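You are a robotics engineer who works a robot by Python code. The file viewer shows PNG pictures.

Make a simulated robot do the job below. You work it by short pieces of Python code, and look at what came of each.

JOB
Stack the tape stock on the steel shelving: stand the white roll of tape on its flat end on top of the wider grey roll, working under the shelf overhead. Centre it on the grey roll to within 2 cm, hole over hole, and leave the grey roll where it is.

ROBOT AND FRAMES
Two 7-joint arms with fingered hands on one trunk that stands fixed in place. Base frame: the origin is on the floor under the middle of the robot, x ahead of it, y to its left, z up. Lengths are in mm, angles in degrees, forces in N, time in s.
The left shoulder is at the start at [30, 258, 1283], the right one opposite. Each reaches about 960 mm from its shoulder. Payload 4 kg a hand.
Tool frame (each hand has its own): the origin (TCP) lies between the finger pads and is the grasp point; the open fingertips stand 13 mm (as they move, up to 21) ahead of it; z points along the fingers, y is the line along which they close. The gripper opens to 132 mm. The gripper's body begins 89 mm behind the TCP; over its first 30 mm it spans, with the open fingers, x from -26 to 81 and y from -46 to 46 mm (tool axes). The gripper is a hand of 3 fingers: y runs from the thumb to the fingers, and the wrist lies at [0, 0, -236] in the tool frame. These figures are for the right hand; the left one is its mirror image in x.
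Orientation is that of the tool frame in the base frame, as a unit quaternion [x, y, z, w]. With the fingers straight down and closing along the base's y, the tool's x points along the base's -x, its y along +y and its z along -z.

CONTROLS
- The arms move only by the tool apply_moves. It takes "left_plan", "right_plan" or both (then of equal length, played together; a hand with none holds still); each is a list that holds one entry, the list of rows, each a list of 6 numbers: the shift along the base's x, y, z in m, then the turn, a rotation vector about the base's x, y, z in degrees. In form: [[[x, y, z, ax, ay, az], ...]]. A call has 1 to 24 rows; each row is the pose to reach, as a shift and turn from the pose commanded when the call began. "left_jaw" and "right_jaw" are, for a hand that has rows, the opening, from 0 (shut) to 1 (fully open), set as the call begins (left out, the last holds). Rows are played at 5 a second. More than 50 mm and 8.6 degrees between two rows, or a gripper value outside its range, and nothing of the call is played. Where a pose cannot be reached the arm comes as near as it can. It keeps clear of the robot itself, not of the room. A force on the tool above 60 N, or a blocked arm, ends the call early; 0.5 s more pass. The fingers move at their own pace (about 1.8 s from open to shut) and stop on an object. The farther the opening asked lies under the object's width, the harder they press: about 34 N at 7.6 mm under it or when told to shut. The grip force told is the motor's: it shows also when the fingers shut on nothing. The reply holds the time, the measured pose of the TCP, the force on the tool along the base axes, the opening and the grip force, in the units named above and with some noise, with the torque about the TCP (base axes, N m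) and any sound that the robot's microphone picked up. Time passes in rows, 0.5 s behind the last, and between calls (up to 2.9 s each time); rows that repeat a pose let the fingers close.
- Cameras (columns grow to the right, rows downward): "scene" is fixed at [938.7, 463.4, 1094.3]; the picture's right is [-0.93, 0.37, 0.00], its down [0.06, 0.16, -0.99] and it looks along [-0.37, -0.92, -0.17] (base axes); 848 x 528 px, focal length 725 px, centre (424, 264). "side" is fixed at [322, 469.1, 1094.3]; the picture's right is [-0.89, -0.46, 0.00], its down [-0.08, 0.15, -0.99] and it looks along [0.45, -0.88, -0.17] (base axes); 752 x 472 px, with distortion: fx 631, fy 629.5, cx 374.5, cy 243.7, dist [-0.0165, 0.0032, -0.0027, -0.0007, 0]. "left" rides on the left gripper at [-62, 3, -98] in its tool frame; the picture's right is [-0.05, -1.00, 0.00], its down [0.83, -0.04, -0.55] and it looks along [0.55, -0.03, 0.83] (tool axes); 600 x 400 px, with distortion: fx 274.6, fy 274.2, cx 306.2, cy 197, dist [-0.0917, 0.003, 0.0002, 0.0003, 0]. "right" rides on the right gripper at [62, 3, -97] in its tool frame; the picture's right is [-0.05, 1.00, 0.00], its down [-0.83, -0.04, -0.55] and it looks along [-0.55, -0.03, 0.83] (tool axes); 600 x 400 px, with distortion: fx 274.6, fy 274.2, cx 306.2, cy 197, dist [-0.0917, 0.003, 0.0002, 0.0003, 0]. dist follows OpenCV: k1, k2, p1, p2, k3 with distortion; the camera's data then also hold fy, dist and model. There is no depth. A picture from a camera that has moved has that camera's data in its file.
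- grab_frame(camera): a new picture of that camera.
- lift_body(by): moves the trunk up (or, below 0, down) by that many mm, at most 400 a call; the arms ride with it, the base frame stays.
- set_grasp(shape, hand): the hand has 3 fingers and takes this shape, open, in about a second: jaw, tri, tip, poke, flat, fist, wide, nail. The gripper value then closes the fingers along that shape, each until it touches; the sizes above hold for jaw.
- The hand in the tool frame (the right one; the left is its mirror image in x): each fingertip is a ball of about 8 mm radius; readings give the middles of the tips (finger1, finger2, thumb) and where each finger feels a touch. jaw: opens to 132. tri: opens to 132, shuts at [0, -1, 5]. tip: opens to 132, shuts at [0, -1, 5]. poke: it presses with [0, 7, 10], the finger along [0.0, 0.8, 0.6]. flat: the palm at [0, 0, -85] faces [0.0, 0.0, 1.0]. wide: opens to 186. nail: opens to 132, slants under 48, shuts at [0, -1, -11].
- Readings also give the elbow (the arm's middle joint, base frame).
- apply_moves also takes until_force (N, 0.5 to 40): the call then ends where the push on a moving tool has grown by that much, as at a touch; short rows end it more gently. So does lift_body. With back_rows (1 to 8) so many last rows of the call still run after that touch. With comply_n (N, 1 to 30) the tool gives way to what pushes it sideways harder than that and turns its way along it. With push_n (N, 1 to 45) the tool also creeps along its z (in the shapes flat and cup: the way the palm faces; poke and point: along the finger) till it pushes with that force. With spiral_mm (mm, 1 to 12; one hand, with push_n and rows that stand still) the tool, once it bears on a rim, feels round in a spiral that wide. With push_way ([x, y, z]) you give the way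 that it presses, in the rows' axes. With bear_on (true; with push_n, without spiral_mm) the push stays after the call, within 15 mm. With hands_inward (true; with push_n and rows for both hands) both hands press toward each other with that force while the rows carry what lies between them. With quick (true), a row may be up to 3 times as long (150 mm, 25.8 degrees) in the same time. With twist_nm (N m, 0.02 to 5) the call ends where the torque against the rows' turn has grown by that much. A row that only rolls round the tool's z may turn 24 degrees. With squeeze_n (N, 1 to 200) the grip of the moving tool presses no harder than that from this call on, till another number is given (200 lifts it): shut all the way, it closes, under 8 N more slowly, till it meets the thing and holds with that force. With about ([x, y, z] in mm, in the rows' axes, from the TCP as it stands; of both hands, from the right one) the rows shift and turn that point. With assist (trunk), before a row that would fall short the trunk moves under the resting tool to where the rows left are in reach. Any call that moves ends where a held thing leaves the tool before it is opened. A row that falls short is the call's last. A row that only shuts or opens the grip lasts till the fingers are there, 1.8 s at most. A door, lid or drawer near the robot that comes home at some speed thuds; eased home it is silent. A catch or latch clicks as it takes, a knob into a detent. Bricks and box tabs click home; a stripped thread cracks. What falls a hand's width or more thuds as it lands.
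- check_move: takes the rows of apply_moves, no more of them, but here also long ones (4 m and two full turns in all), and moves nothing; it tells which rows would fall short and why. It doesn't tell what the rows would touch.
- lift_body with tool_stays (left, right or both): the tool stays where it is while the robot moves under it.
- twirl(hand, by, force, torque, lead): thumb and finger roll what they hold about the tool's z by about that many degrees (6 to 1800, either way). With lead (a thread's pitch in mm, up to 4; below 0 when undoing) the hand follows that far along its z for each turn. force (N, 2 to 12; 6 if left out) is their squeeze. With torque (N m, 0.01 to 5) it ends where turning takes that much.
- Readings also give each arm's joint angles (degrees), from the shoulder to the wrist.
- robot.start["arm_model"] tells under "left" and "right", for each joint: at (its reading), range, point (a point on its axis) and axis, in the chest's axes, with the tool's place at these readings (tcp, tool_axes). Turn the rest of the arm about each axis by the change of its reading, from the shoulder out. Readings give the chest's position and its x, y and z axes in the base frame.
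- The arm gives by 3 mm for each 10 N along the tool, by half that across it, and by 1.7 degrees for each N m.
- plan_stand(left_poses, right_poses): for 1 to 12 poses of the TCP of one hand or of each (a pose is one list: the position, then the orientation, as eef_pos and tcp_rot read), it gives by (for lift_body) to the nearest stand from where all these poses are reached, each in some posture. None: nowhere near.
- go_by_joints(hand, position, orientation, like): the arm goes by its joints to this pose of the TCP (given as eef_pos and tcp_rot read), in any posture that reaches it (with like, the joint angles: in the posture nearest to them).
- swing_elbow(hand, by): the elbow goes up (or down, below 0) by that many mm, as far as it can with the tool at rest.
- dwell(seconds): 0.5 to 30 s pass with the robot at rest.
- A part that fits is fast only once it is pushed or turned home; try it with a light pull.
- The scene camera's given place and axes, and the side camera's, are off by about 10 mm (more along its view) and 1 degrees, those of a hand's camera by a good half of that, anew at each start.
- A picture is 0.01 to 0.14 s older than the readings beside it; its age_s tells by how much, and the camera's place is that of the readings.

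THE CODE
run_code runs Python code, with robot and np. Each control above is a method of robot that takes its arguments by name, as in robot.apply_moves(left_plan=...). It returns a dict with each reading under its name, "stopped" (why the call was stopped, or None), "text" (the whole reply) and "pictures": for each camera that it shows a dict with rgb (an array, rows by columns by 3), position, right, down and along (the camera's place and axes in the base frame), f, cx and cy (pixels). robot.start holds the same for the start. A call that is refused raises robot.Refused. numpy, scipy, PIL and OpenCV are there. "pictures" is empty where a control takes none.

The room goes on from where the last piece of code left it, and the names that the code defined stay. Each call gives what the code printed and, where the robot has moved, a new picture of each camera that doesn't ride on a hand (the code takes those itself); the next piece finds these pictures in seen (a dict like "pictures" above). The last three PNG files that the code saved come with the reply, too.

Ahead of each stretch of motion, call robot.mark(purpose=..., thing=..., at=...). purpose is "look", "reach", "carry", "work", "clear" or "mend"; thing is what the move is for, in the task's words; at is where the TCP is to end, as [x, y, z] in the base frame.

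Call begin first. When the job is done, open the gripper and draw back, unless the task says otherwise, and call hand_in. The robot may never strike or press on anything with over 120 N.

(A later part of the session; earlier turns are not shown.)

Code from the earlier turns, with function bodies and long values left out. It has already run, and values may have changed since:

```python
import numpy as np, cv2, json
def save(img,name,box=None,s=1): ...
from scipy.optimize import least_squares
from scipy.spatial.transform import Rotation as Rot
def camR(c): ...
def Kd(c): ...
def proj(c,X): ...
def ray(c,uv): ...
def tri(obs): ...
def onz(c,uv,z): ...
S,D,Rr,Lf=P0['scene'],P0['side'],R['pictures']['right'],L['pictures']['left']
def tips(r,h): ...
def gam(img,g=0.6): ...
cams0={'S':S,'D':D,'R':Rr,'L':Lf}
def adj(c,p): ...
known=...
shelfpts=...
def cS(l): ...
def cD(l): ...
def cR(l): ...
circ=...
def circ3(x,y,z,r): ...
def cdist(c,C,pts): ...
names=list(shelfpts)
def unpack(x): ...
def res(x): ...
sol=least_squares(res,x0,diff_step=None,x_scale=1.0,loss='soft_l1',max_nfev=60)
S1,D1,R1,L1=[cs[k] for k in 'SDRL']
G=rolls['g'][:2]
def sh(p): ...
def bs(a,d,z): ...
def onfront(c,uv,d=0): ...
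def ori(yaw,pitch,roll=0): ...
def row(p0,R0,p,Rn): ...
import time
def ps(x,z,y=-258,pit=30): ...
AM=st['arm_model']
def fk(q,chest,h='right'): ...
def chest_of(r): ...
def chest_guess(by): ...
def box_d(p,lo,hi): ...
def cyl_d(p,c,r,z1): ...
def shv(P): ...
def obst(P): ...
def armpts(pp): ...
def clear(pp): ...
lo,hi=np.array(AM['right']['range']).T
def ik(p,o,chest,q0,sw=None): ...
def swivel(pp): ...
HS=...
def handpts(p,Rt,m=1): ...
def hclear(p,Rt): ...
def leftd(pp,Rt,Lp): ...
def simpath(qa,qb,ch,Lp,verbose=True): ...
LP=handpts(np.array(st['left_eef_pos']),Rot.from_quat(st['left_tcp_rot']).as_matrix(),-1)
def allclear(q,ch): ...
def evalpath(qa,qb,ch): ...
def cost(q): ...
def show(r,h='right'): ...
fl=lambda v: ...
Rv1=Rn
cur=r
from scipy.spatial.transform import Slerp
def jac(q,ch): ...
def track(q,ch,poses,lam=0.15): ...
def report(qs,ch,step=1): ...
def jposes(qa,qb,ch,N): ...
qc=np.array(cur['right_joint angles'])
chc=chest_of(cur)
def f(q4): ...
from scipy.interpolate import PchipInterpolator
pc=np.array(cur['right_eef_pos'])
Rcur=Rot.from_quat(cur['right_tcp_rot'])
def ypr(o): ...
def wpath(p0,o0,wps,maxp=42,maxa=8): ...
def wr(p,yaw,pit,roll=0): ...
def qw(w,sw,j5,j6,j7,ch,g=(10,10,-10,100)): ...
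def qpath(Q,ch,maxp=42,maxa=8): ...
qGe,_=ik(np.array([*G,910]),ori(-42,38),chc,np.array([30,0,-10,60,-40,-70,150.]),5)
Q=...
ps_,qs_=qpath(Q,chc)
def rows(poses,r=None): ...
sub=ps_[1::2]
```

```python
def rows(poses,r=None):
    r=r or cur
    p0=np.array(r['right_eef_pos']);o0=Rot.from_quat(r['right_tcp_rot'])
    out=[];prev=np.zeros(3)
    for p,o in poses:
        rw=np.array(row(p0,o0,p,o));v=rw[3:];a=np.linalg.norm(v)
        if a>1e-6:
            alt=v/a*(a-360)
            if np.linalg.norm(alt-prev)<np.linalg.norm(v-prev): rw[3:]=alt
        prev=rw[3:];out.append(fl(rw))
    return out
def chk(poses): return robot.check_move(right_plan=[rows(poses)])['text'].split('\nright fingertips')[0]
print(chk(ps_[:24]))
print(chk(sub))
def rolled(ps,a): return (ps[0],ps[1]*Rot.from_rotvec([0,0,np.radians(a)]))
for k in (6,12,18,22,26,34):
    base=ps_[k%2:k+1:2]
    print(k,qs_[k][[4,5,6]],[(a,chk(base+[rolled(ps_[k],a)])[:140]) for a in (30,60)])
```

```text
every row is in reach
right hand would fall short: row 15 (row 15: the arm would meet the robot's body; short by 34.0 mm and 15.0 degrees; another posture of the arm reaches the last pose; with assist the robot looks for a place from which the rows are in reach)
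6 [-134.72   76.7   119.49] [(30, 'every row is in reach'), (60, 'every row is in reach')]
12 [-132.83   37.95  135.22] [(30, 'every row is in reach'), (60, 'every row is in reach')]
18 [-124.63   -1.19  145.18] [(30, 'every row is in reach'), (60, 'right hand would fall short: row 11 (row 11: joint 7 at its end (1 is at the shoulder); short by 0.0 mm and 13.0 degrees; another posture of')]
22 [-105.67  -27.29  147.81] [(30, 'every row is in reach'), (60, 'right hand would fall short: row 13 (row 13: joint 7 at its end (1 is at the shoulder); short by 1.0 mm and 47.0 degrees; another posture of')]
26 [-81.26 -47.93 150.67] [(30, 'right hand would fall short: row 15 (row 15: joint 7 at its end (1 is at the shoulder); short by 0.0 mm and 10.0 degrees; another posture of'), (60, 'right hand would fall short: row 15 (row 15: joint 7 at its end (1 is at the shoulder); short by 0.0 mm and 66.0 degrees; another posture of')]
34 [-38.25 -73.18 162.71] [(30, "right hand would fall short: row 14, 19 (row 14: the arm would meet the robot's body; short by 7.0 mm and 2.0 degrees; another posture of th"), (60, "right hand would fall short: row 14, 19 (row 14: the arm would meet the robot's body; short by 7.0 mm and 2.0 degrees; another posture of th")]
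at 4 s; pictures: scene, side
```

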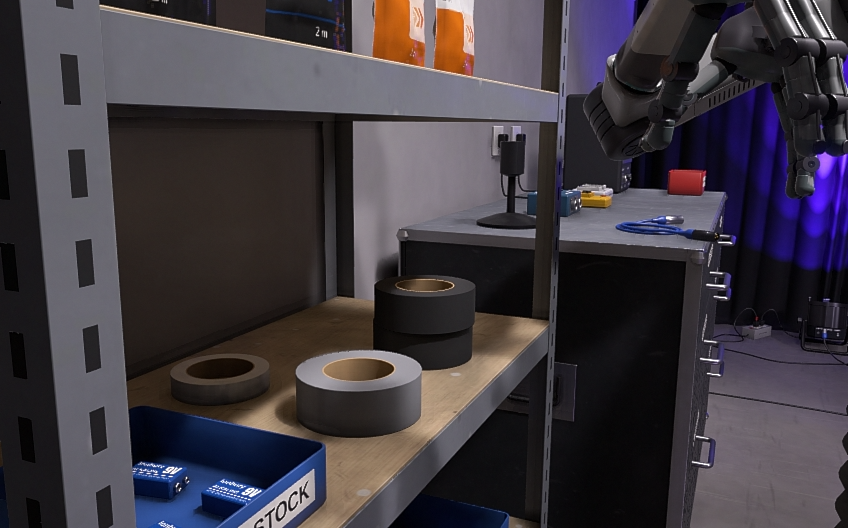

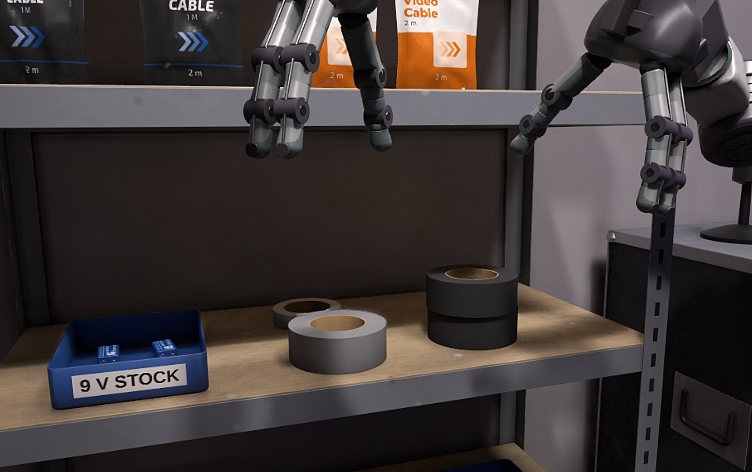

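```python
m_=AM['right'];AX=np.array(m_['axis']);AX/=np.linalg.norm(AX,axis=1)[:,None];PT=np.array(m_['point']);AT=np.array(m_['at'])
KX=np.array([[[0,-a[2],a[1]],[a[2],0,-a[0]],[-a[1],a[0],0]] for a in AX]);KX2=KX@KX
TA=np.array(m_['tool_axes']).T;TCP0=np.array(m_['tcp'])
def bfk(q,ch):
    Bn=len(q);C=ch[1].T;Rm=np.tile(C,(Bn,1,1));t=np.tile(ch[0],(Bn,1)).astype(float)
    P=np.zeros((Bn,8,3));A=np.zeros((Bn,7,3));an=np.radians(q-AT)
    for i in range(7):
        P[:,i]=Rm@PT[i]+t;A[:,i]=Rm@AX[i]
        Rm=Rm@(np.eye(3)+np.sin(an[:,i])[:,None,None]*KX[i]+(1-np.cos(an[:,i]))[:,None,None]*KX2[i])
        t=P[:,i]-Rm@PT[i]
    P[:,7]=Rm@TCP0+t
    return P,Rm@TA,A
def btrack(q,ch,Pd,Rd,Wt,lam=.2):
    out=[];errs=[]
    for k in range(Pd.shape[1]):
        P,Rt,A=bfk(q,ch)
        J=np.concatenate([np.cross(A,P[:,7:8]-P[:,:7]),200*A],2).transpose(0,2,1)*np.pi/180
        E=Rd[:,k]@Rt.transpose(0,2,1)
        e=np.c_[Pd[:,k]-P[:,7],100*(E[:,2,1]-E[:,1,2]),100*(E[:,0,2]-E[:,2,0]),100*(E[:,1,0]-E[:,0,1])]
        JW=J*Wt[:,None,:]
        dq=(JW.transpose(0,2,1)@np.linalg.solve(JW@J.transpose(0,2,1)+lam**2*np.eye(6),e[...,None]))[...,0]
        q=np.clip(q+np.clip(dq,-12,12),lo,hi);out.append(q)
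    return np.stack(out,1)
def bsw(P):
    ax=P[:,5]-P[:,1];ax/=np.linalg.norm(ax,axis=1)[:,None];dn=np.array([0,0,-1.])+ax*ax[:,2:3];dn/=np.linalg.norm(dn,axis=1)[:,None]
    out=np.cross(dn,ax);out*=-np.sign(out[:,1:2]);e=P[:,3]-P[:,1]
    return np.degrees(np.arctan2((e*out).sum(1),(e*dn).sum(1)))
HS2=HS[[0,1,2,6,7,8,9,10,13,14,15]]
LS=np.c_[LP,HS[:,3]][[0,1,2,5,8,9,10,13]]
def bclear(P,Rt):
    H=np.einsum('bij,kj->bki',Rt,HS2[:,:3])+P[:,7:8]
    Aa=np.stack([P[:,3],P[:,4],.66*P[:,4]+.34*P[:,5],.33*P[:,4]+.67*P[:,5]],1)
    X=np.concatenate([H,Aa],1);rr=np.r_[HS2[:,3],68,50,45,45]
    d=np.min(list(obst(X.reshape(-1,3)).values()),0).reshape(X.shape[:2])-rr
    l=(np.linalg.norm(X[:,:,None]-LS[None,None,:,:3],axis=3)-LS[:,3]).min(2)-rr
    return np.minimum(d.min(1),l.min(1))
from scipy.interpolate import BSpline
NS=72
kn=np.r_[0,0,0,np.linspace(0,1,4),1,1,1];BS=BSpline(kn,np.eye(6),3)(np.linspace(0,1,NS+1))
WTS=np.array([[1,1,1,1,1,1,1],[.6,.6,.6,.8,1,1,1],[1,1,1,1,.75,.75,.75]])
qE,_=ik(bs(-5,50,910),ori(-42,36),chc,qGe,8);print(qE)
def evalpop(X,ret=False):
    Bn=len(X);Cp=np.concatenate([np.tile(qc,(Bn,1,1)),X.reshape(Bn,4,7),np.tile(qE,(Bn,1,1))],1)
    Qp=np.einsum('tk,bkj->btj',BS,Cp);P,Rt,_=bfk(Qp.reshape(-1,7),chc)
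    Pd=P[:,7].reshape(Bn,NS+1,3);Rd=Rt.reshape(Bn,NS+1,3,3)
    dp=np.linalg.norm(np.diff(Pd,axis=1),axis=2)/42
    da=np.degrees(np.arccos(np.clip((np.einsum('btij,btij->bt',Rd[:,1:],Rd[:,:-1])-1)/2,-1,1)))/8
    st_=np.hypot(dp,da);c=st_.sum(1)+0.5*dp.sum(1)+3*(st_**2).sum(1)*.3
    nw=len(WTS)
    Qt=btrack(np.tile(qc,(Bn*nw,1)),chc,np.repeat(Pd[:,1:],nw,0),np.repeat(Rd[:,1:],nw,0),np.tile(WTS,(Bn,1)))
    Qs=Qt[:,1::3];P,Rt,_=bfk(Qs.reshape(-1,7),chc);T=Qs.shape[1]
    cl=bclear(P,Rt).reshape(-1,T);sw=bsw(P).reshape(-1,T)
    cc=(np.maximum(35-cl[:,1:],0)**2).sum(1)*.004+(np.maximum(0-sw,0)**2).sum(1)*.01+(np.maximum(np.maximum(lo+12-Qs[:,1:],Qs[:,1:]-hi+10),0)**2).sum((1,2))*.01
    cc+=((Qt[:,-1]-qE)**2).sum(1)*.004+(np.diff(Qt,axis=1)**2).sum((1,2))*.002
    c=c+cc.reshape(Bn,nw).mean(1)
    return (c,Pd,Rd,Qt) if ret else c
def cma(x,sig,iters,pop=60,seed=0):
    rng=np.random.default_rng(seed);n_=len(x);C=np.eye(n_)*sig**2;mu=pop//4;w=np.log(mu+.5)-np.log(np.arange(1,mu+1));w/=w.sum();best=(1e9,x)
    for it in range(iters):
        X=rng.multivariate_normal(x,C,pop);c=evalpop(X);o=np.argsort(c)[:mu]
        if c[o[0]]<best[0]:best=(c[o[0]],X[o[0]])
        Y=X[o]-x;x=x+w@Y;C=.85*C+.15*(Y.T*w)@Y
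    return best
t0=time.time()
xi=np.array([qs_[5],qs_[12],qs_[20],qs_[27]]).ravel()
best=cma(xi,12,120);print(best[0],time.time()-t0)
c,Pd,Rd,Qt=evalpop(best[1][None],True)
report(Qt[0],chc,5);print(Qt[1][-1],Qt[2][-1])
```

```text
[ 32.79  -3.45 -31.05  67.2  -39.76 -78.09 165.72]
59.646023416590474 43.51432824134827
0 [  52.   36.  -46.  129. -130.  110.   96.] sw 58 tcp [-133. -239. 1060.] y/p [11. 67.] ('beam', 161) ('post', 98) L 135
5 [  39.   45.  -41.  134. -137.   89.  105.] sw 58 tcp [-121. -220. 1025.] y/p [23. 55.] ('beam', 149) ('post', 121) L 152
10 [  27.   52.  -36.  133. -141.   67.  112.] sw 59 tcp [-106. -199. 1004.] y/p [31. 44.] ('beam', 142) ('post', 130) L 144
15 [  18.   55.  -31.  128. -139.   46.  117.] sw 62 tcp [ -93. -174.  988.] y/p [36. 34.] ('beam', 144) ('post', 140) L 120
20 [  12.   57.  -30.  120. -131.   26.  118.] sw 65 tcp [ -87. -148.  976.] y/p [39. 25.] ('beam', 124) ('post', 134) L 104
25 [  15.   60.  -39.  112. -115.    7.  115.] sw 72 tcp [ -83. -123.  966.] y/p [40. 17.] ('beam', 111) ('post', 119) L 100
30 [  30.   63.  -61.  105. -111.  -12.  132.] sw 83 tcp [ -77. -103.  959.] y/p [38.  9.] ('shelf', 110) ('post', 97) L 108
35 [  28.   59.  -61.   99. -107.  -22.  143.] sw 80 tcp [-69. -79. 955.] y/p [33.  2.] ('shelf', 94) ('post', 100) L 120
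40 [ 25.  52. -59.  94. -99. -30. 149.] sw 73 tcp [-60. -53. 949.] y/p [24. -3.] ('beam', 82) ('post', 114) L 150
45 [ 21.  44. -55.  90. -90. -37. 153.] sw 63 tcp [-52. -28. 942.] y/p [13. -4.] ('grey', 71) ('cab', 119) L 175
50 [ 18.  36. -51.  87. -80. -43. 155.] sw 51 tcp [-45.  -9. 935.] y/p [ 1. -3.] ('grey', 62) ('cab', 109) L 156
55 [ 17.  26. -46.  85. -70. -49. 155.] sw 38 tcp [-38.   7. 929.] y/p [-10.   2.] ('grey', 57) ('cab', 109) L 142
60 [ 18.  16. -41.  83. -60. -56. 155.] sw 26 tcp [-29.  22. 921.] y/p [-20.  10.] ('grey', 53) ('cab', 144) L 141
65 [ 22.   5. -35.  78. -52. -64. 156.] sw 15 tcp [-18.  37. 914.] y/p [-29.  21.] ('grey', 52) ('cab', 204) L 88
70 [ 29.  -5. -28.  69. -46. -74. 162.] sw 4 tcp [ -7.  48. 910.] y/p [-40.  33.] ('grey', 52) ('beam', 162) L 32
71 [ 31.  -7. -26.  67. -45. -76. 163.] sw 2 tcp [ -5.  49. 910.] y/p [-42.  36.] ('grey', 50) ('beam', 152) L 24
[ 32.46  -4.1  -30.2   67.19 -40.65 -77.74 165.2 ] [ 30.5   -9.98 -21.81  66.1  -48.74 -73.68 161.34]
at 4 s; pictures: none, as the robot has not moved
```

```python
def bclear(P,Rt):
    H=np.einsum('bij,kj->bki',Rt,HS2[:,:3])+P[:,7:8]
    Aa=np.stack([P[:,3],P[:,4],.66*P[:,4]+.34*P[:,5],.33*P[:,4]+.67*P[:,5]],1)
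    X=np.concatenate([H,Aa],1);rr=np.r_[HS2[:,3],72,50,45,45]
    ob=obst(X.reshape(-1,3));ob['post']=ob['post']-25
    d=np.min(list(ob.values()),0).reshape(X.shape[:2])-rr
    l=(np.linalg.norm(X[:,:,None]-LS[None,None,:,:3],axis=3)-LS[:,3]).min(2)-rr
    return np.minimum(d.min(1),l.min(1))
qE,_=ik(bs(-22,45,915),ori(-35,28),chc,qGe,10);print(qE)
best=cma(best[1],7,130,seed=1);print(best[0])
c,Pd,Rd,Qt=evalpop(best[1][None],True)
report(Qt[0],chc,5);print(Qt[1][-1],Qt[2][-1])
def resample(Ps,os_,maxp=42,maxa=8):
    ds=np.r_[0,np.cumsum([max(np.linalg.norm(Ps[i+1]-Ps[i])/maxp,np.degrees((os_[i+1]*os_[i].inv()).magnitude())/maxa) for i in range(len(Ps)-1)])]
    N=int(np.ceil(ds[-1]));s=np.linspace(0,ds[-1],N+1)[1:];SL=Slerp(ds,os_)
    return [(np.array([np.interp(t,ds,Ps[:,j]) for j in range(3)]),SL(min(t,ds[-1]))) for t in s],np.interp(s,ds,np.arange(len(Ps)))
path,pidx=resample(Pd[0]-(Pd[0,0]-pc),Rot.from_matrix(Rd[0]));print(len(path),pidx)
print(chk(path[:24]));print(chk(path[(len(path)-1)%2::2]))
```

```text
[ 24.92   0.87 -31.71  75.94 -46.59 -70.5  164.35]
56.6214478647012
0 [  52.   36.  -46.  129. -129.  110.   96.] sw 57 tcp [-132. -239. 1060.] y/p [11. 67.] ('beam', 161) ('post', 97) L 134
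5 [  39.   45.  -40.  133. -135.   88.  103.] sw 57 tcp [-117. -219. 1027.] y/p [26. 56.] ('beam', 147) ('post', 118) L 147
10 [  27.   51.  -35.  132. -138.   67.  109.] sw 59 tcp [-101. -201. 1007.] y/p [33. 44.] ('beam', 141) ('post', 128) L 141
15 [  17.   54.  -30.  127. -137.   46.  113.] sw 60 tcp [ -88. -181.  992.] y/p [38. 34.] ('beam', 146) ('post', 140) L 118
20 [  11.   54.  -29.  120. -130.   27.  114.] sw 62 tcp [ -79. -160.  979.] y/p [41. 24.] ('beam', 130) ('post', 140) L 100
25 [  13.   57.  -38.  112. -114.    8.  110.] sw 68 tcp [ -74. -138.  968.] y/p [41. 16.] ('beam', 123) ('post', 129) L 92
30 [  29.   61.  -60.  105. -110.  -13.  127.] sw 80 tcp [ -67. -117.  961.] y/p [39.  7.] ('shelf', 119) ('post', 104) L 95
35 [  28.   57.  -61.   99. -108.  -23.  139.] sw 78 tcp [-59. -91. 955.] y/p [33.  1.] ('shelf', 100) ('post', 105) L 106
40 [  25.   50.  -59.   93. -102.  -31.  147.] sw 72 tcp [-51. -63. 950.] y/p [25. -4.] ('grey', 85) ('post', 116) L 134
45 [ 22.  43. -56.  88. -95. -38. 153.] sw 63 tcp [-44. -36. 944.] y/p [14. -7.] ('grey', 71) ('cab', 121) L 174
50 [ 19.  35. -52.  85. -86. -43. 157.] sw 52 tcp [-40. -14. 938.] y/p [ 3. -6.] ('grey', 62) ('cab', 112) L 157
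55 [ 18.  27. -47.  83. -77. -49. 159.] sw 40 tcp [-36.   4. 931.] y/p [-8. -2.] ('grey', 56) ('cab', 110) L 144
60 [ 18.  18. -42.  81. -68. -54. 160.] sw 29 tcp [-31.  18. 925.] y/p [-18.   5.] ('grey', 54) ('cab', 134) L 140
65 [ 19.   9. -37.  79. -59. -60. 160.] sw 18 tcp [-26.  31. 920.] y/p [-27.  14.] ('grey', 56) ('cab', 179) L 116
70 [ 23.  -0. -30.  76. -51. -67. 162.] sw 8 tcp [-22.  42. 916.] y/p [-34.  25.] ('black', 51) ('beam', 188) L 67
71 [ 24.  -2. -28.  76. -49. -69. 163.] sw 6 tcp [-22.  44. 915.] y/p [-35.  28.] ('black', 51) ('beam', 179) L 59
[ 24.66   0.37 -31.12  75.9  -47.15 -70.16 163.98] [ 22.63  -4.79 -24.73  75.21 -52.85 -66.37 160.65]
34 [ 1.97  4.04  6.22  8.48 10.82 13.24 15.7  18.19 20.69 23.15 25.57 27.91 30.17 32.36 34.48 36.55 38.57 40.56 42.52 44.46 46.4  48.34 50.28 52.24
 54.22 56.2  58.2  60.21 62.22 64.23 66.23 68.2  70.12 72.  ]
every row is in reach
every row is in reach
at 4 s; pictures: scene, side
```

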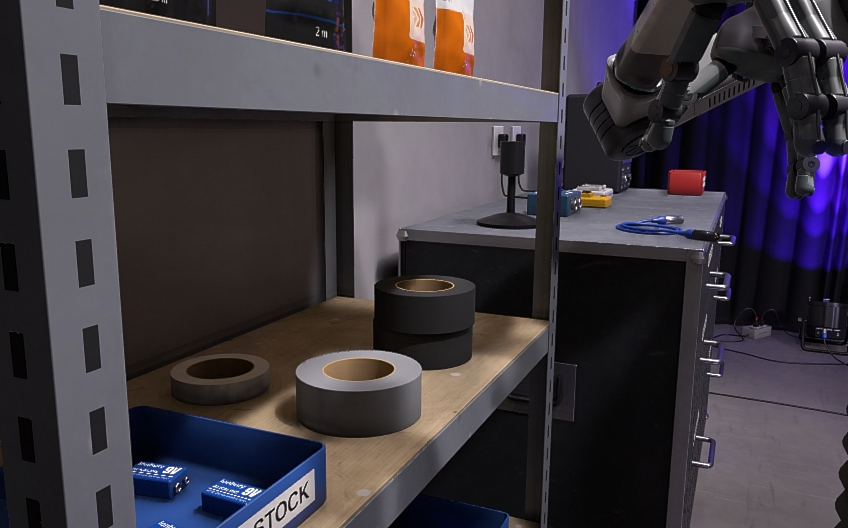

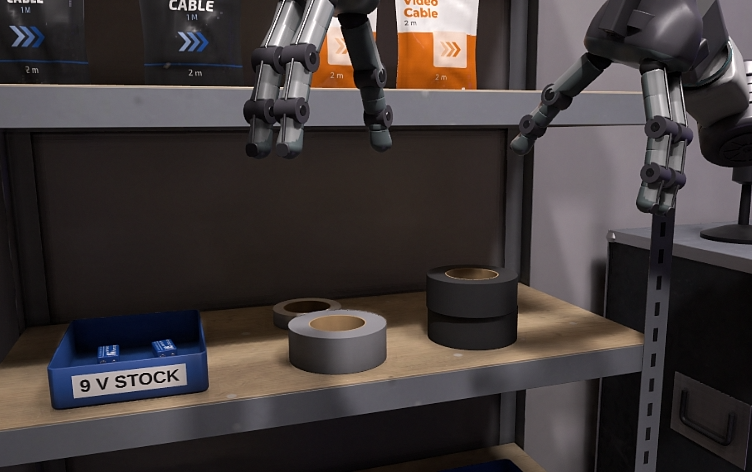

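```python
robot.mark(purpose='reach',thing='white roll of tape',at=fl(path[9][0]))
r=robot.apply_moves(right_plan=[rows(path[:10])]);cur=r;show(r);print('model',Qt[0][22])
print([l for l in r['text'].split('\n') if 'leant' in l or 'sound' in l])
```

```text
stopped None t 6.3
pos [516.3, -115.2, 971.4] sh [ -76.85 -146.69  971.4 ] F [-0.8, 0.1, 0.1] w 132.1 0.0
q [  12.4   56.2  -33.2  116.4 -124.8   17.8  114.1] elbow [88.3, -531.5, 1086.8] [-673.85 -155.72 1086.8 ] swivel 65.4 arm ('post', 133) hand ('beam', 121) yaw/pitch [41.53 20.35]
chest [-5.2, 0.4, 1283.8] [0.998, 0.0, -0.0635] left [560.4, 69.8, 1093.5] fkerr [-3.43  3.16  2.49]
model [  10.64   54.85  -30.92  116.71 -124.87   19.48  112.59]
[]
at 6 s; pictures: scene, side
```

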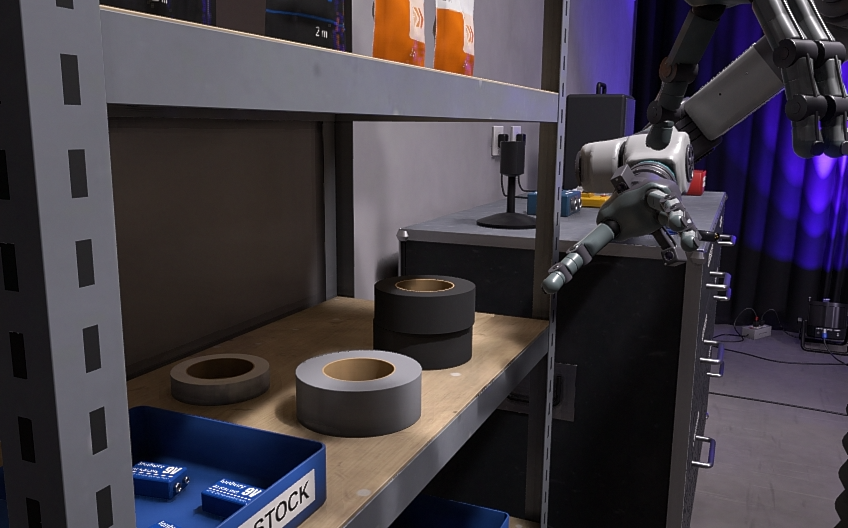

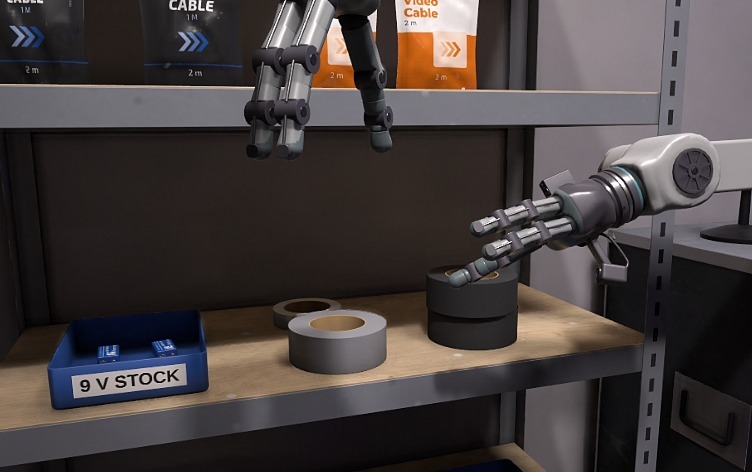

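```python
qc=np.array(cur['right_joint angles']);chc=chest_of(cur)
def simrows(poses,sub=3):
    q=np.array(cur['right_joint angles']);ch=chest_of(cur);pp,Rt=fk(q,ch)
    p0=np.array(cur['right_eef_pos']);off=pp[7]-p0
    Ps=np.array([p0]+[p for p,o in poses])+off;os_=Rot.concatenate([Rot.from_matrix(Rt)]+[o for p,o in poses])
    t=np.arange(len(Ps));T=np.linspace(0,t[-1],sub*len(poses)+1)[1:]
    Pd=np.array([np.interp(T,t,Ps[:,j]) for j in range(3)]).T;Rd=Slerp(t,os_)(T).as_matrix()
    return btrack(np.tile(q,(3,1)),ch,np.tile(Pd,(3,1,1)),np.tile(Rd,(3,1,1,1)),WTS)[:,sub-1::sub]
Qs=simrows(path[10:]);report(Qs[0],chc,2);print(Qs[1][-1],Qs[2][-1])
mn=min(clear(fk(q,chc)[0])[1] for q in Qs.reshape(-1,7));msg=chk(path[10:]);print(mn,msg)
if mn>=95 and msg.startswith('every') and Qs[:,-1,5].max()<-50:
    robot.mark(purpose='reach',thing='white roll of tape',at=fl(path[-1][0]))
    r=robot.apply_moves(right_plan=[rows(path[10:])]);cur=r;show(r)
    print([l for l in r['text'].split('\n') if 'leant' in l or 'sound' in l])
    Rv2=robot.grab_frame(camera='right')['pictures']['right'];cur2=cur;save(gam(Rv2['rgb'],.7),'a.png',s=2)
```

```text
0 [  14.   57.  -37.  113. -118.    9.  113.] sw 68 tcp [ -75. -141.  969.] y/p [41. 16.] ('beam', 123) ('post', 128) L 92
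2 [  27.   61.  -57.  106. -112.  -10.  125.] sw 79 tcp [ -69. -121.  962.] y/p [39.  9.] ('shelf', 123) ('post', 107) L 93
4 [  27.   58.  -59.  101. -111.  -19.  137.] sw 78 tcp [ -62. -100.  957.] y/p [35.  3.] ('shelf', 106) ('post', 106) L 101
6 [  25.   53.  -58.   96. -107.  -26.  144.] sw 74 tcp [-56. -77. 953.] y/p [29. -2.] ('shelf', 93) ('post', 112) L 117
8 [  23.   48.  -56.   92. -102.  -32.  149.] sw 68 tcp [-50. -55. 948.] y/p [22. -5.] ('grey', 82) ('post', 124) L 144
10 [ 20.  42. -53.  88. -96. -37. 153.] sw 61 tcp [-45. -35. 944.] y/p [13. -7.] ('grey', 71) ('cab', 116) L 172
12 [ 18.  36. -50.  86. -89. -41. 156.] sw 52 tcp [-41. -18. 939.] y/p [ 5. -7.] ('grey', 64) ('cab', 108) L 158
14 [ 17.  29. -47.  84. -82. -45. 158.] sw 43 tcp [-38.  -3. 934.] y/p [-4. -4.] ('grey', 59) ('cab', 104) L 147
16 [ 16.  22. -43.  82. -75. -50. 159.] sw 33 tcp [-35.  10. 929.] y/p [-13.   0.] ('grey', 55) ('cab', 115) L 141
18 [ 17.  14. -39.  81. -68. -54. 159.] sw 24 tcp [-31.  21. 924.] y/p [-20.   7.] ('grey', 54) ('cab', 146) L 140
20 [ 18.   7. -34.  79. -61. -59. 159.] sw 15 tcp [-27.  31. 920.] y/p [-27.  14.] ('grey', 56) ('cab', 185) L 114
22 [ 21.  -0. -29.  77. -54. -65. 160.] sw 7 tcp [-24.  40. 917.] y/p [-33.  23.] ('black', 50) ('beam', 196) L 74
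23 [ 23.  -3. -27.  76. -51. -68. 162.] sw 4 tcp [-23.  44. 915.] y/p [-35.  28.] ('black', 50) ('beam', 179) L 59
[ 26.75   4.71 -36.76  76.7  -42.2  -73.27 167.08] [ 21.29  -9.05 -19.6   74.85 -57.49 -63.17 158.15]
99 every row is in reach
stopped None t 12.1
pos [691.6, -214.2, 912.7] sh [-23.14  47.33 912.7 ] F [0.3, 1.1, 0.4] w 132.1 0.0
q [ 23.4  -1.8 -28.1  76.1 -49.8 -68.5 162. ] elbow [173.3, -234.8, 974.1] [-403.75 -305.07  974.1 ] swivel 5.7 arm ('beam', 179) hand ('black', 48) yaw/pitch [-35.12  28.1 ]
chest [-5.3, 0.8, 1285.0] [0.998, 0.0, -0.0638] left [561.3, 72.1, 1092.3] fkerr [-3.19  1.09  4.41]
[]
at 12 s; pictures: scene, side, a.png
```

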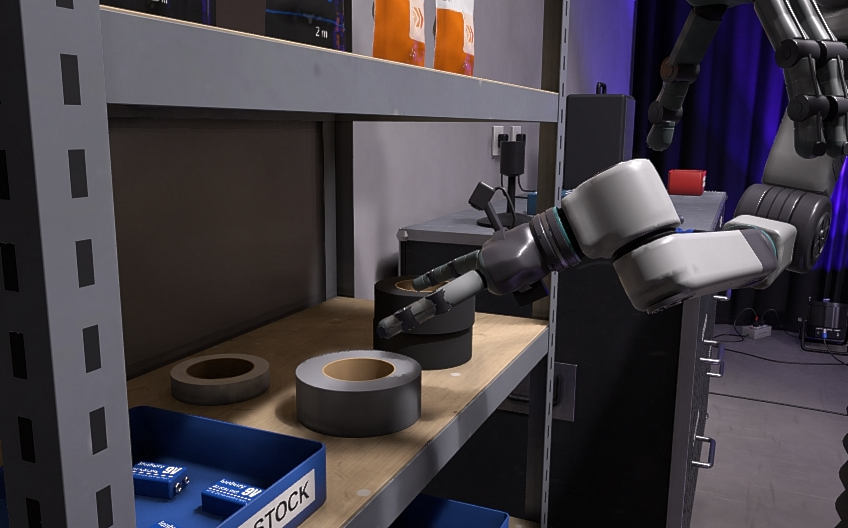

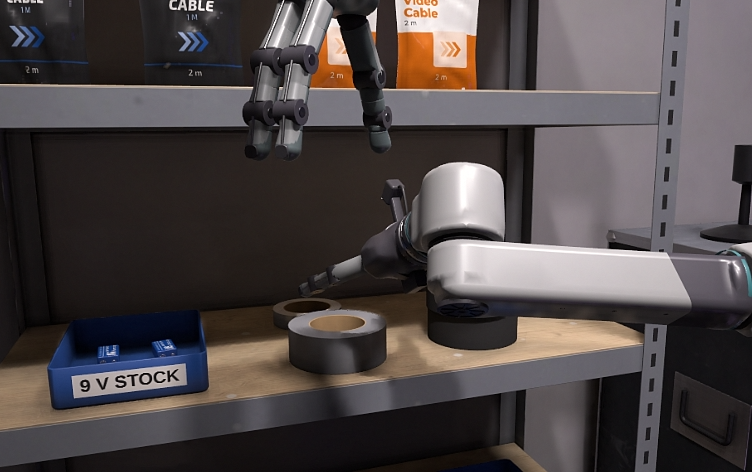

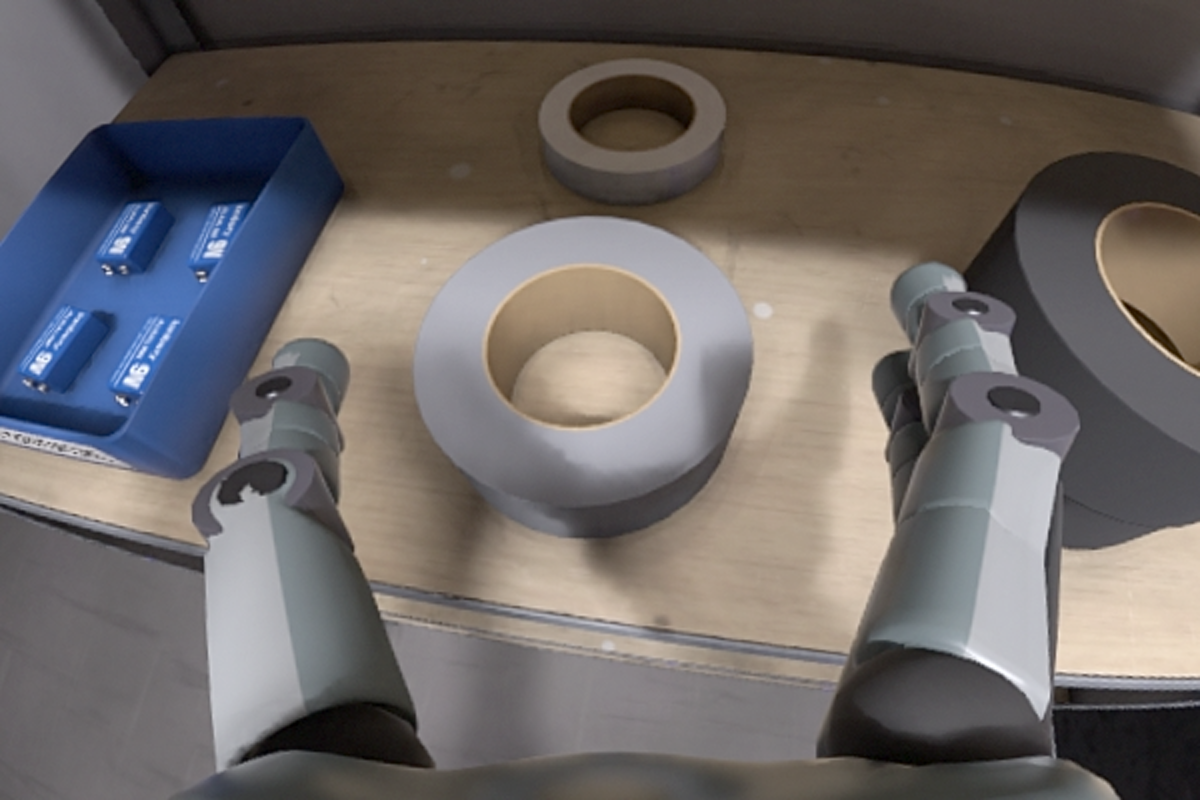

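```python
qc=np.array(cur['right_joint angles']);chc=chest_of(cur)
def body(q,ch,off=np.zeros(3)):
    P,Rt,A=bfk(q[None],ch);P=P[0]+off;A=A[0];Rt=Rt[0]
    a6=A[5];a5=A[4];w=P[5];s=np.cross(a5,a6);tt=np.linspace(0,2*np.pi,24,endpoint=False)
    def ring(c,ax,r):
        e1=np.cross(ax,[0.3,0.2,0.9]);e1/=np.linalg.norm(e1);e2=np.cross(ax,e1);return c+r*(np.outer(np.cos(tt),e1)+np.outer(np.sin(tt),e2))
    d={}
    d['wrist']=np.vstack([ring(w+a6*h*SG,a6,45) for h in (-32,42)])
    d['fore']=np.vstack([ring(w+a6*h*SG,a6,42) for h in (-42,-92)]+[np.array([w-a5*t+a6*SG*(h+k*t/200)+s*b for t in np.linspace(0,200,9) for h,k in((-42,35),(-92,35)) for b in (-36,0,36)])]+[ring(w-a5*t,a5,42) for t in (240,280)])
    d['elbow']=np.vstack([ring(P[3]+A[3]*h,A[3],56) for h in (-55,0,55)])
    return d,A
SG=1
d,A=body(qc,chc);print(A[5]);SG=np.sign(A[5][2])
off=np.array(cur['right_eef_pos'])-fk(qc,chc)[0][7]
d,A=body(qc,chc,off)
def overlay(c,img,d,s=3,box=None):
    im=cv2.resize(gam(img,.7),None,fx=s,fy=s,interpolation=cv2.INTER_CUBIC)
    for (k,X),col in zip(d.items(),[(255,0,0),(0,255,0),(0,200,255),(255,255,0),(255,0,255)]):
        for p in proj(c,X): cv2.circle(im,(int((p[0]+.5)*s),int((p[1]+.5)*s)),2,col,-1)
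    return im if box is None else im[box[1]*s:box[3]*s,box[0]*s:box[2]*s]
save(overlay(S1,seen['scene']['rgb'],d,3,(360,100,848,380)),'a.png')
save(overlay(D1,seen['side']['rgb'],d,3,(280,120,752,380)),'b.png')
save(gam(Rv2['rgb'],.7),'c.png',(190,15,400,285),5)
```

```text
[ 0.19 -0.5   0.84]
at 12 s; pictures: a.png, b.png, c.png
```

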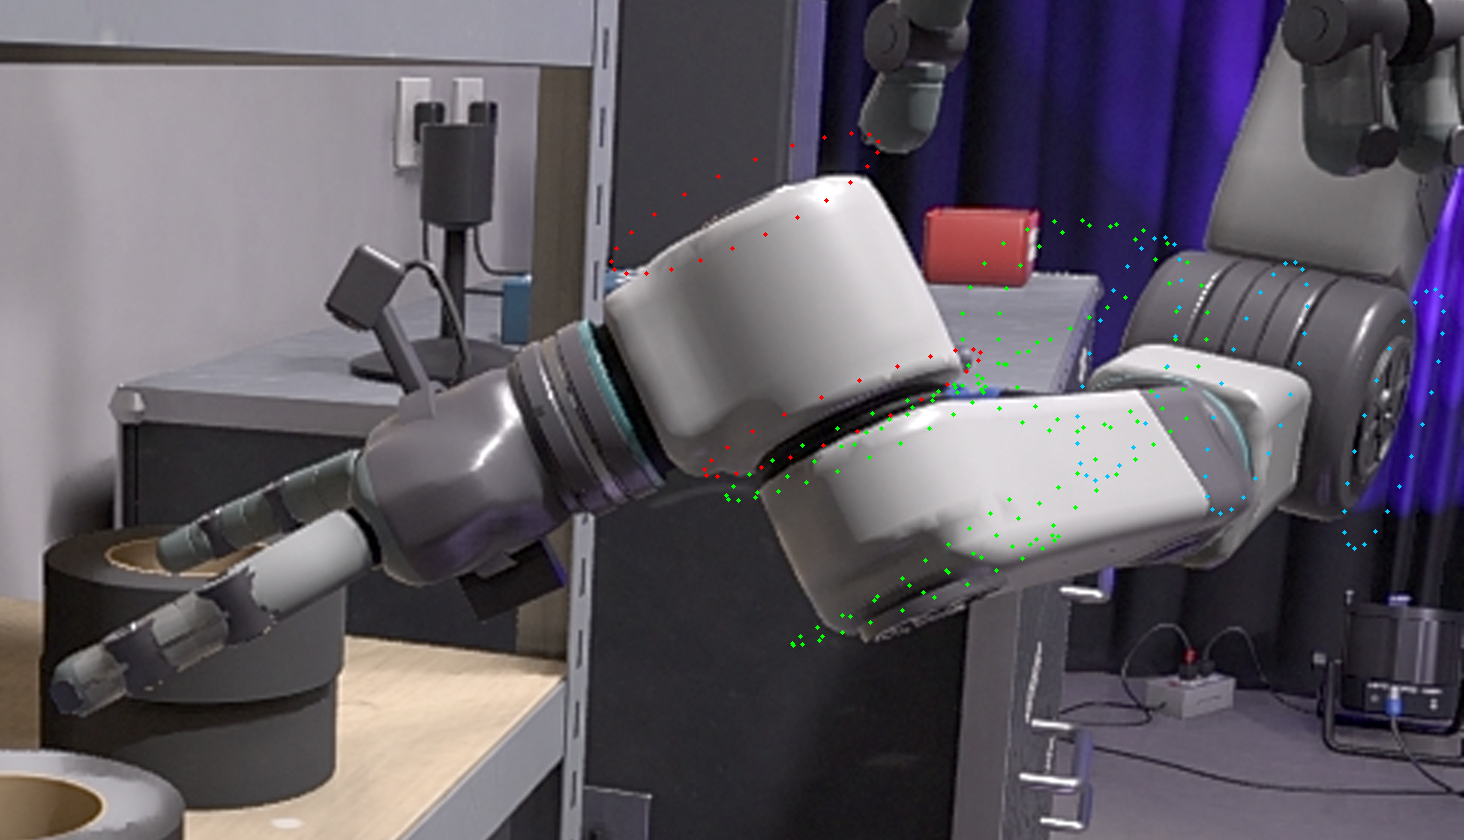

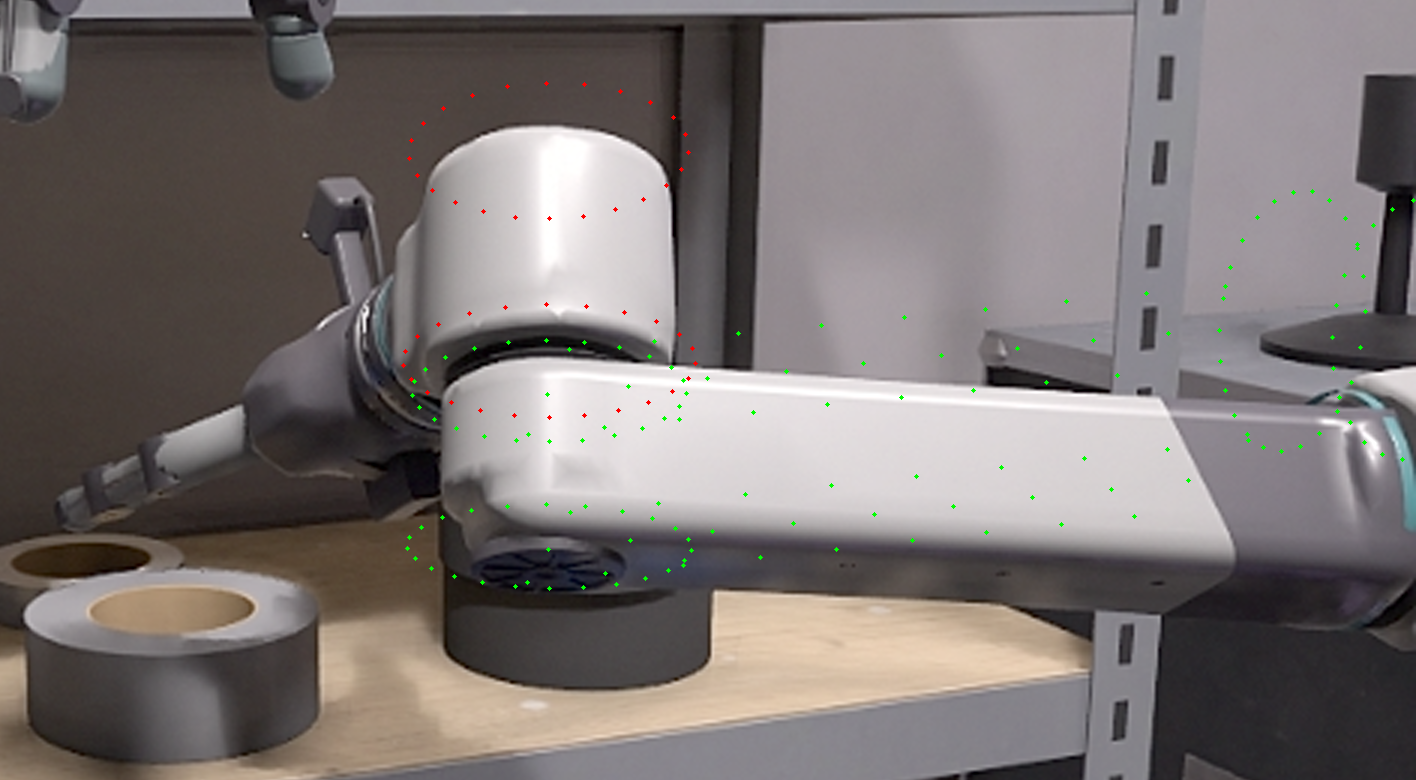

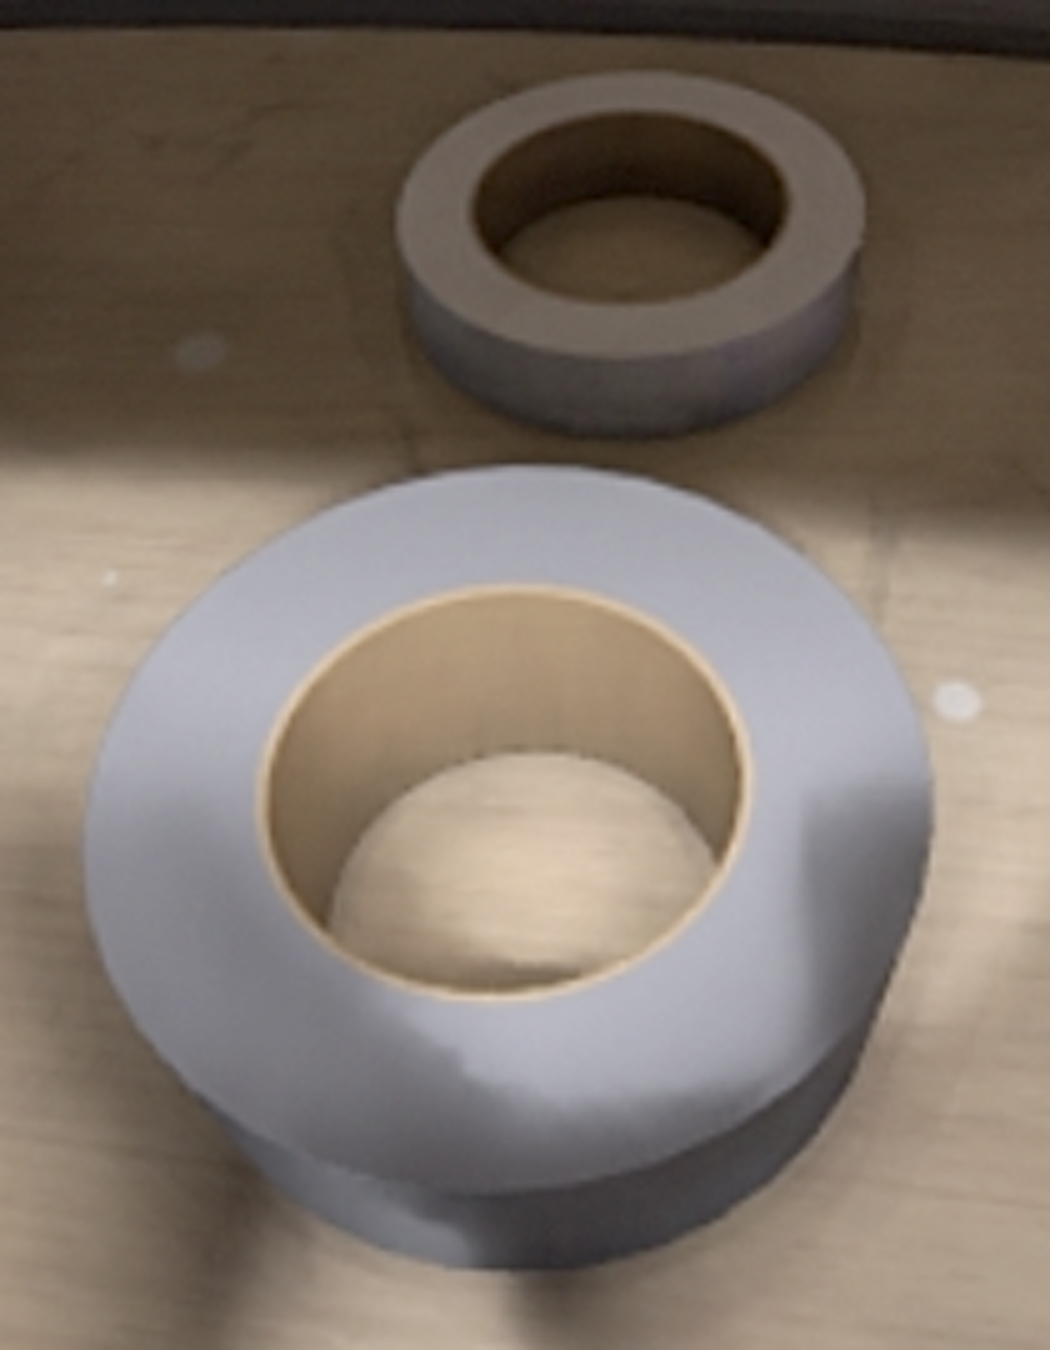

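```python
def shift(a,b,box):
    f=lambda im:np.float32(cv2.cvtColor(gam(im[box[1]:box[3],box[0]:box[2]]),cv2.COLOR_RGB2GRAY))
    return np.round(cv2.phaseCorrelate(f(a),f(b))[0],2)
for nm,bx in [('white',(160,345,280,412)),('grey',(290,345,375,440)),('bin',(130,400,330,528)),('bags',(260,0,480,110)),('post',(0,0,120,500)),('cab',(400,220,470,260))]: print(nm,shift(S['rgb'],seen['scene']['rgb'],bx))
def c2(l): return [(190+(x+.5)/5-.5,15+(y+.5)/5-.5) for x,y in l]
circ[('g','to')]['Q']=c2([(84,840),(933,795),(535,464),(490,1195),(200,592),(830,575),(200,1093),(800,1075)])
circ[('g','ti')]['Q']=c2([(261,805),(751,780),(520,586),(490,999)])
circ[('g','bo')]['Q']=c2([(505,1270),(300,1200),(750,1170)])
circ[('g','bi')]={'Q':c2([(535,752),(400,793),(660,793)])}
circ[('w','to')]['Q']=c2([(396,218),(866,210),(640,70),(625,357)])
circ[('w','ti')]['Q']=c2([(471,210),(792,205),(635,109),(628,306)])
circ[('w','bo')]['Q']=c2([(625,437),(480,400),(770,395)])
circ[('w','bi')]={'Q':c2([(635,195),(540,216),(730,215)])}
shelfpts['dot4']['Q']=c2([(201,352)])[0];shelfpts['spot']['Q']=(330.3,310.3)
# second hand view (where the arm stopped)
def c1(l): return [((x+.5)/2-.5,(y+.5)/2-.5) for x,y in l]
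shelfpts['dot2']['V']=c1([(392,294)])[0];shelfpts['dot4']['V']=c1([(183,189)])[0]
def unpack(x):
    cs={k:adj(cams0[k],x[6*i:6*i+6]) for i,k in enumerate('SDRL')}
    for k,c,j in (('Q',Rv2,50),('V',Rv1,56)): cs[k]=adj(adj(c,x[12:18]),x[j:j+6])
    zs=x[24]; rolls={k:x[25+5*i:30+5*i] for i,k in enumerate('gwk')}
    P={k:np.r_[x[40+2*i:42+2*i],zs] for i,k in enumerate(names)}
    return cs,zs,rolls,P
T2=tips(cur2,'right')
known2=known+[('Q',T2[0],(463.5,149.5)),('Q',T2[2],(156,187)),('Q',T2[1],(452,191))]
known=known2
def res2(x): return np.r_[res(x),x[50:62]/np.tile([.6,.6,.6,.15,.15,.15],2)]
sol2=least_squares(res2,np.r_[sol.x,np.zeros(12)],loss='soft_l1',max_nfev=40)
cs2,zs2,rolls2,P2=unpack(sol2.x)
print(sol2.x[:24].reshape(4,6),sol2.x[50:],zs2,rolls2,sol2.cost)
rr=res2(sol2.x);print(np.sort(np.abs(rr))[-12:])
cov=np.linalg.inv(sol2.jac.T@sol2.jac);print(np.sqrt(np.diag(cov))[24:40])
```

```text
white [0.07 0.03]
grey [ 0.06 -0.02]
bin [0.02 0.01]
bags [ 0.51 -0.  ]
post [0.   0.01]
cab [-0.14  0.07]
[[ -1.85  -1.61 -11.75   1.14   0.56   0.64]
 [ -4.28  -1.79  -2.58   0.32  -0.24  -0.64]
 [ -0.02   2.2  -12.12   0.37  -0.07  -0.23]
 [ -7.78   1.35  -8.92   0.04   0.08  -0.04]] [ 0.03  1.16  0.53  0.3   0.03  0.01 -0.07  0.15  0.04  0.11  0.01  0.13] 797.1670814805949 {'g': array([ 743.24, -233.59,   47.99,   66.08,   38.18]), 'w': array([ 873.31, -357.67,   23.54,   55.15,   37.98]), 'k': array([ 607.91, -391.72,   95.98,   65.89,   39.3 ])} 56.425429020473004
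[1.85 1.88 1.94 2.03 2.18 2.25 2.51 2.56 2.64 2.68 3.59 8.02]
[1.03 0.92 0.73 0.31 0.28 0.22 1.31 1.13 0.36 0.29 0.27 0.76 0.81 0.49 0.4  0.31]
at 12 s; pictures: none, as the robot has not moved
```

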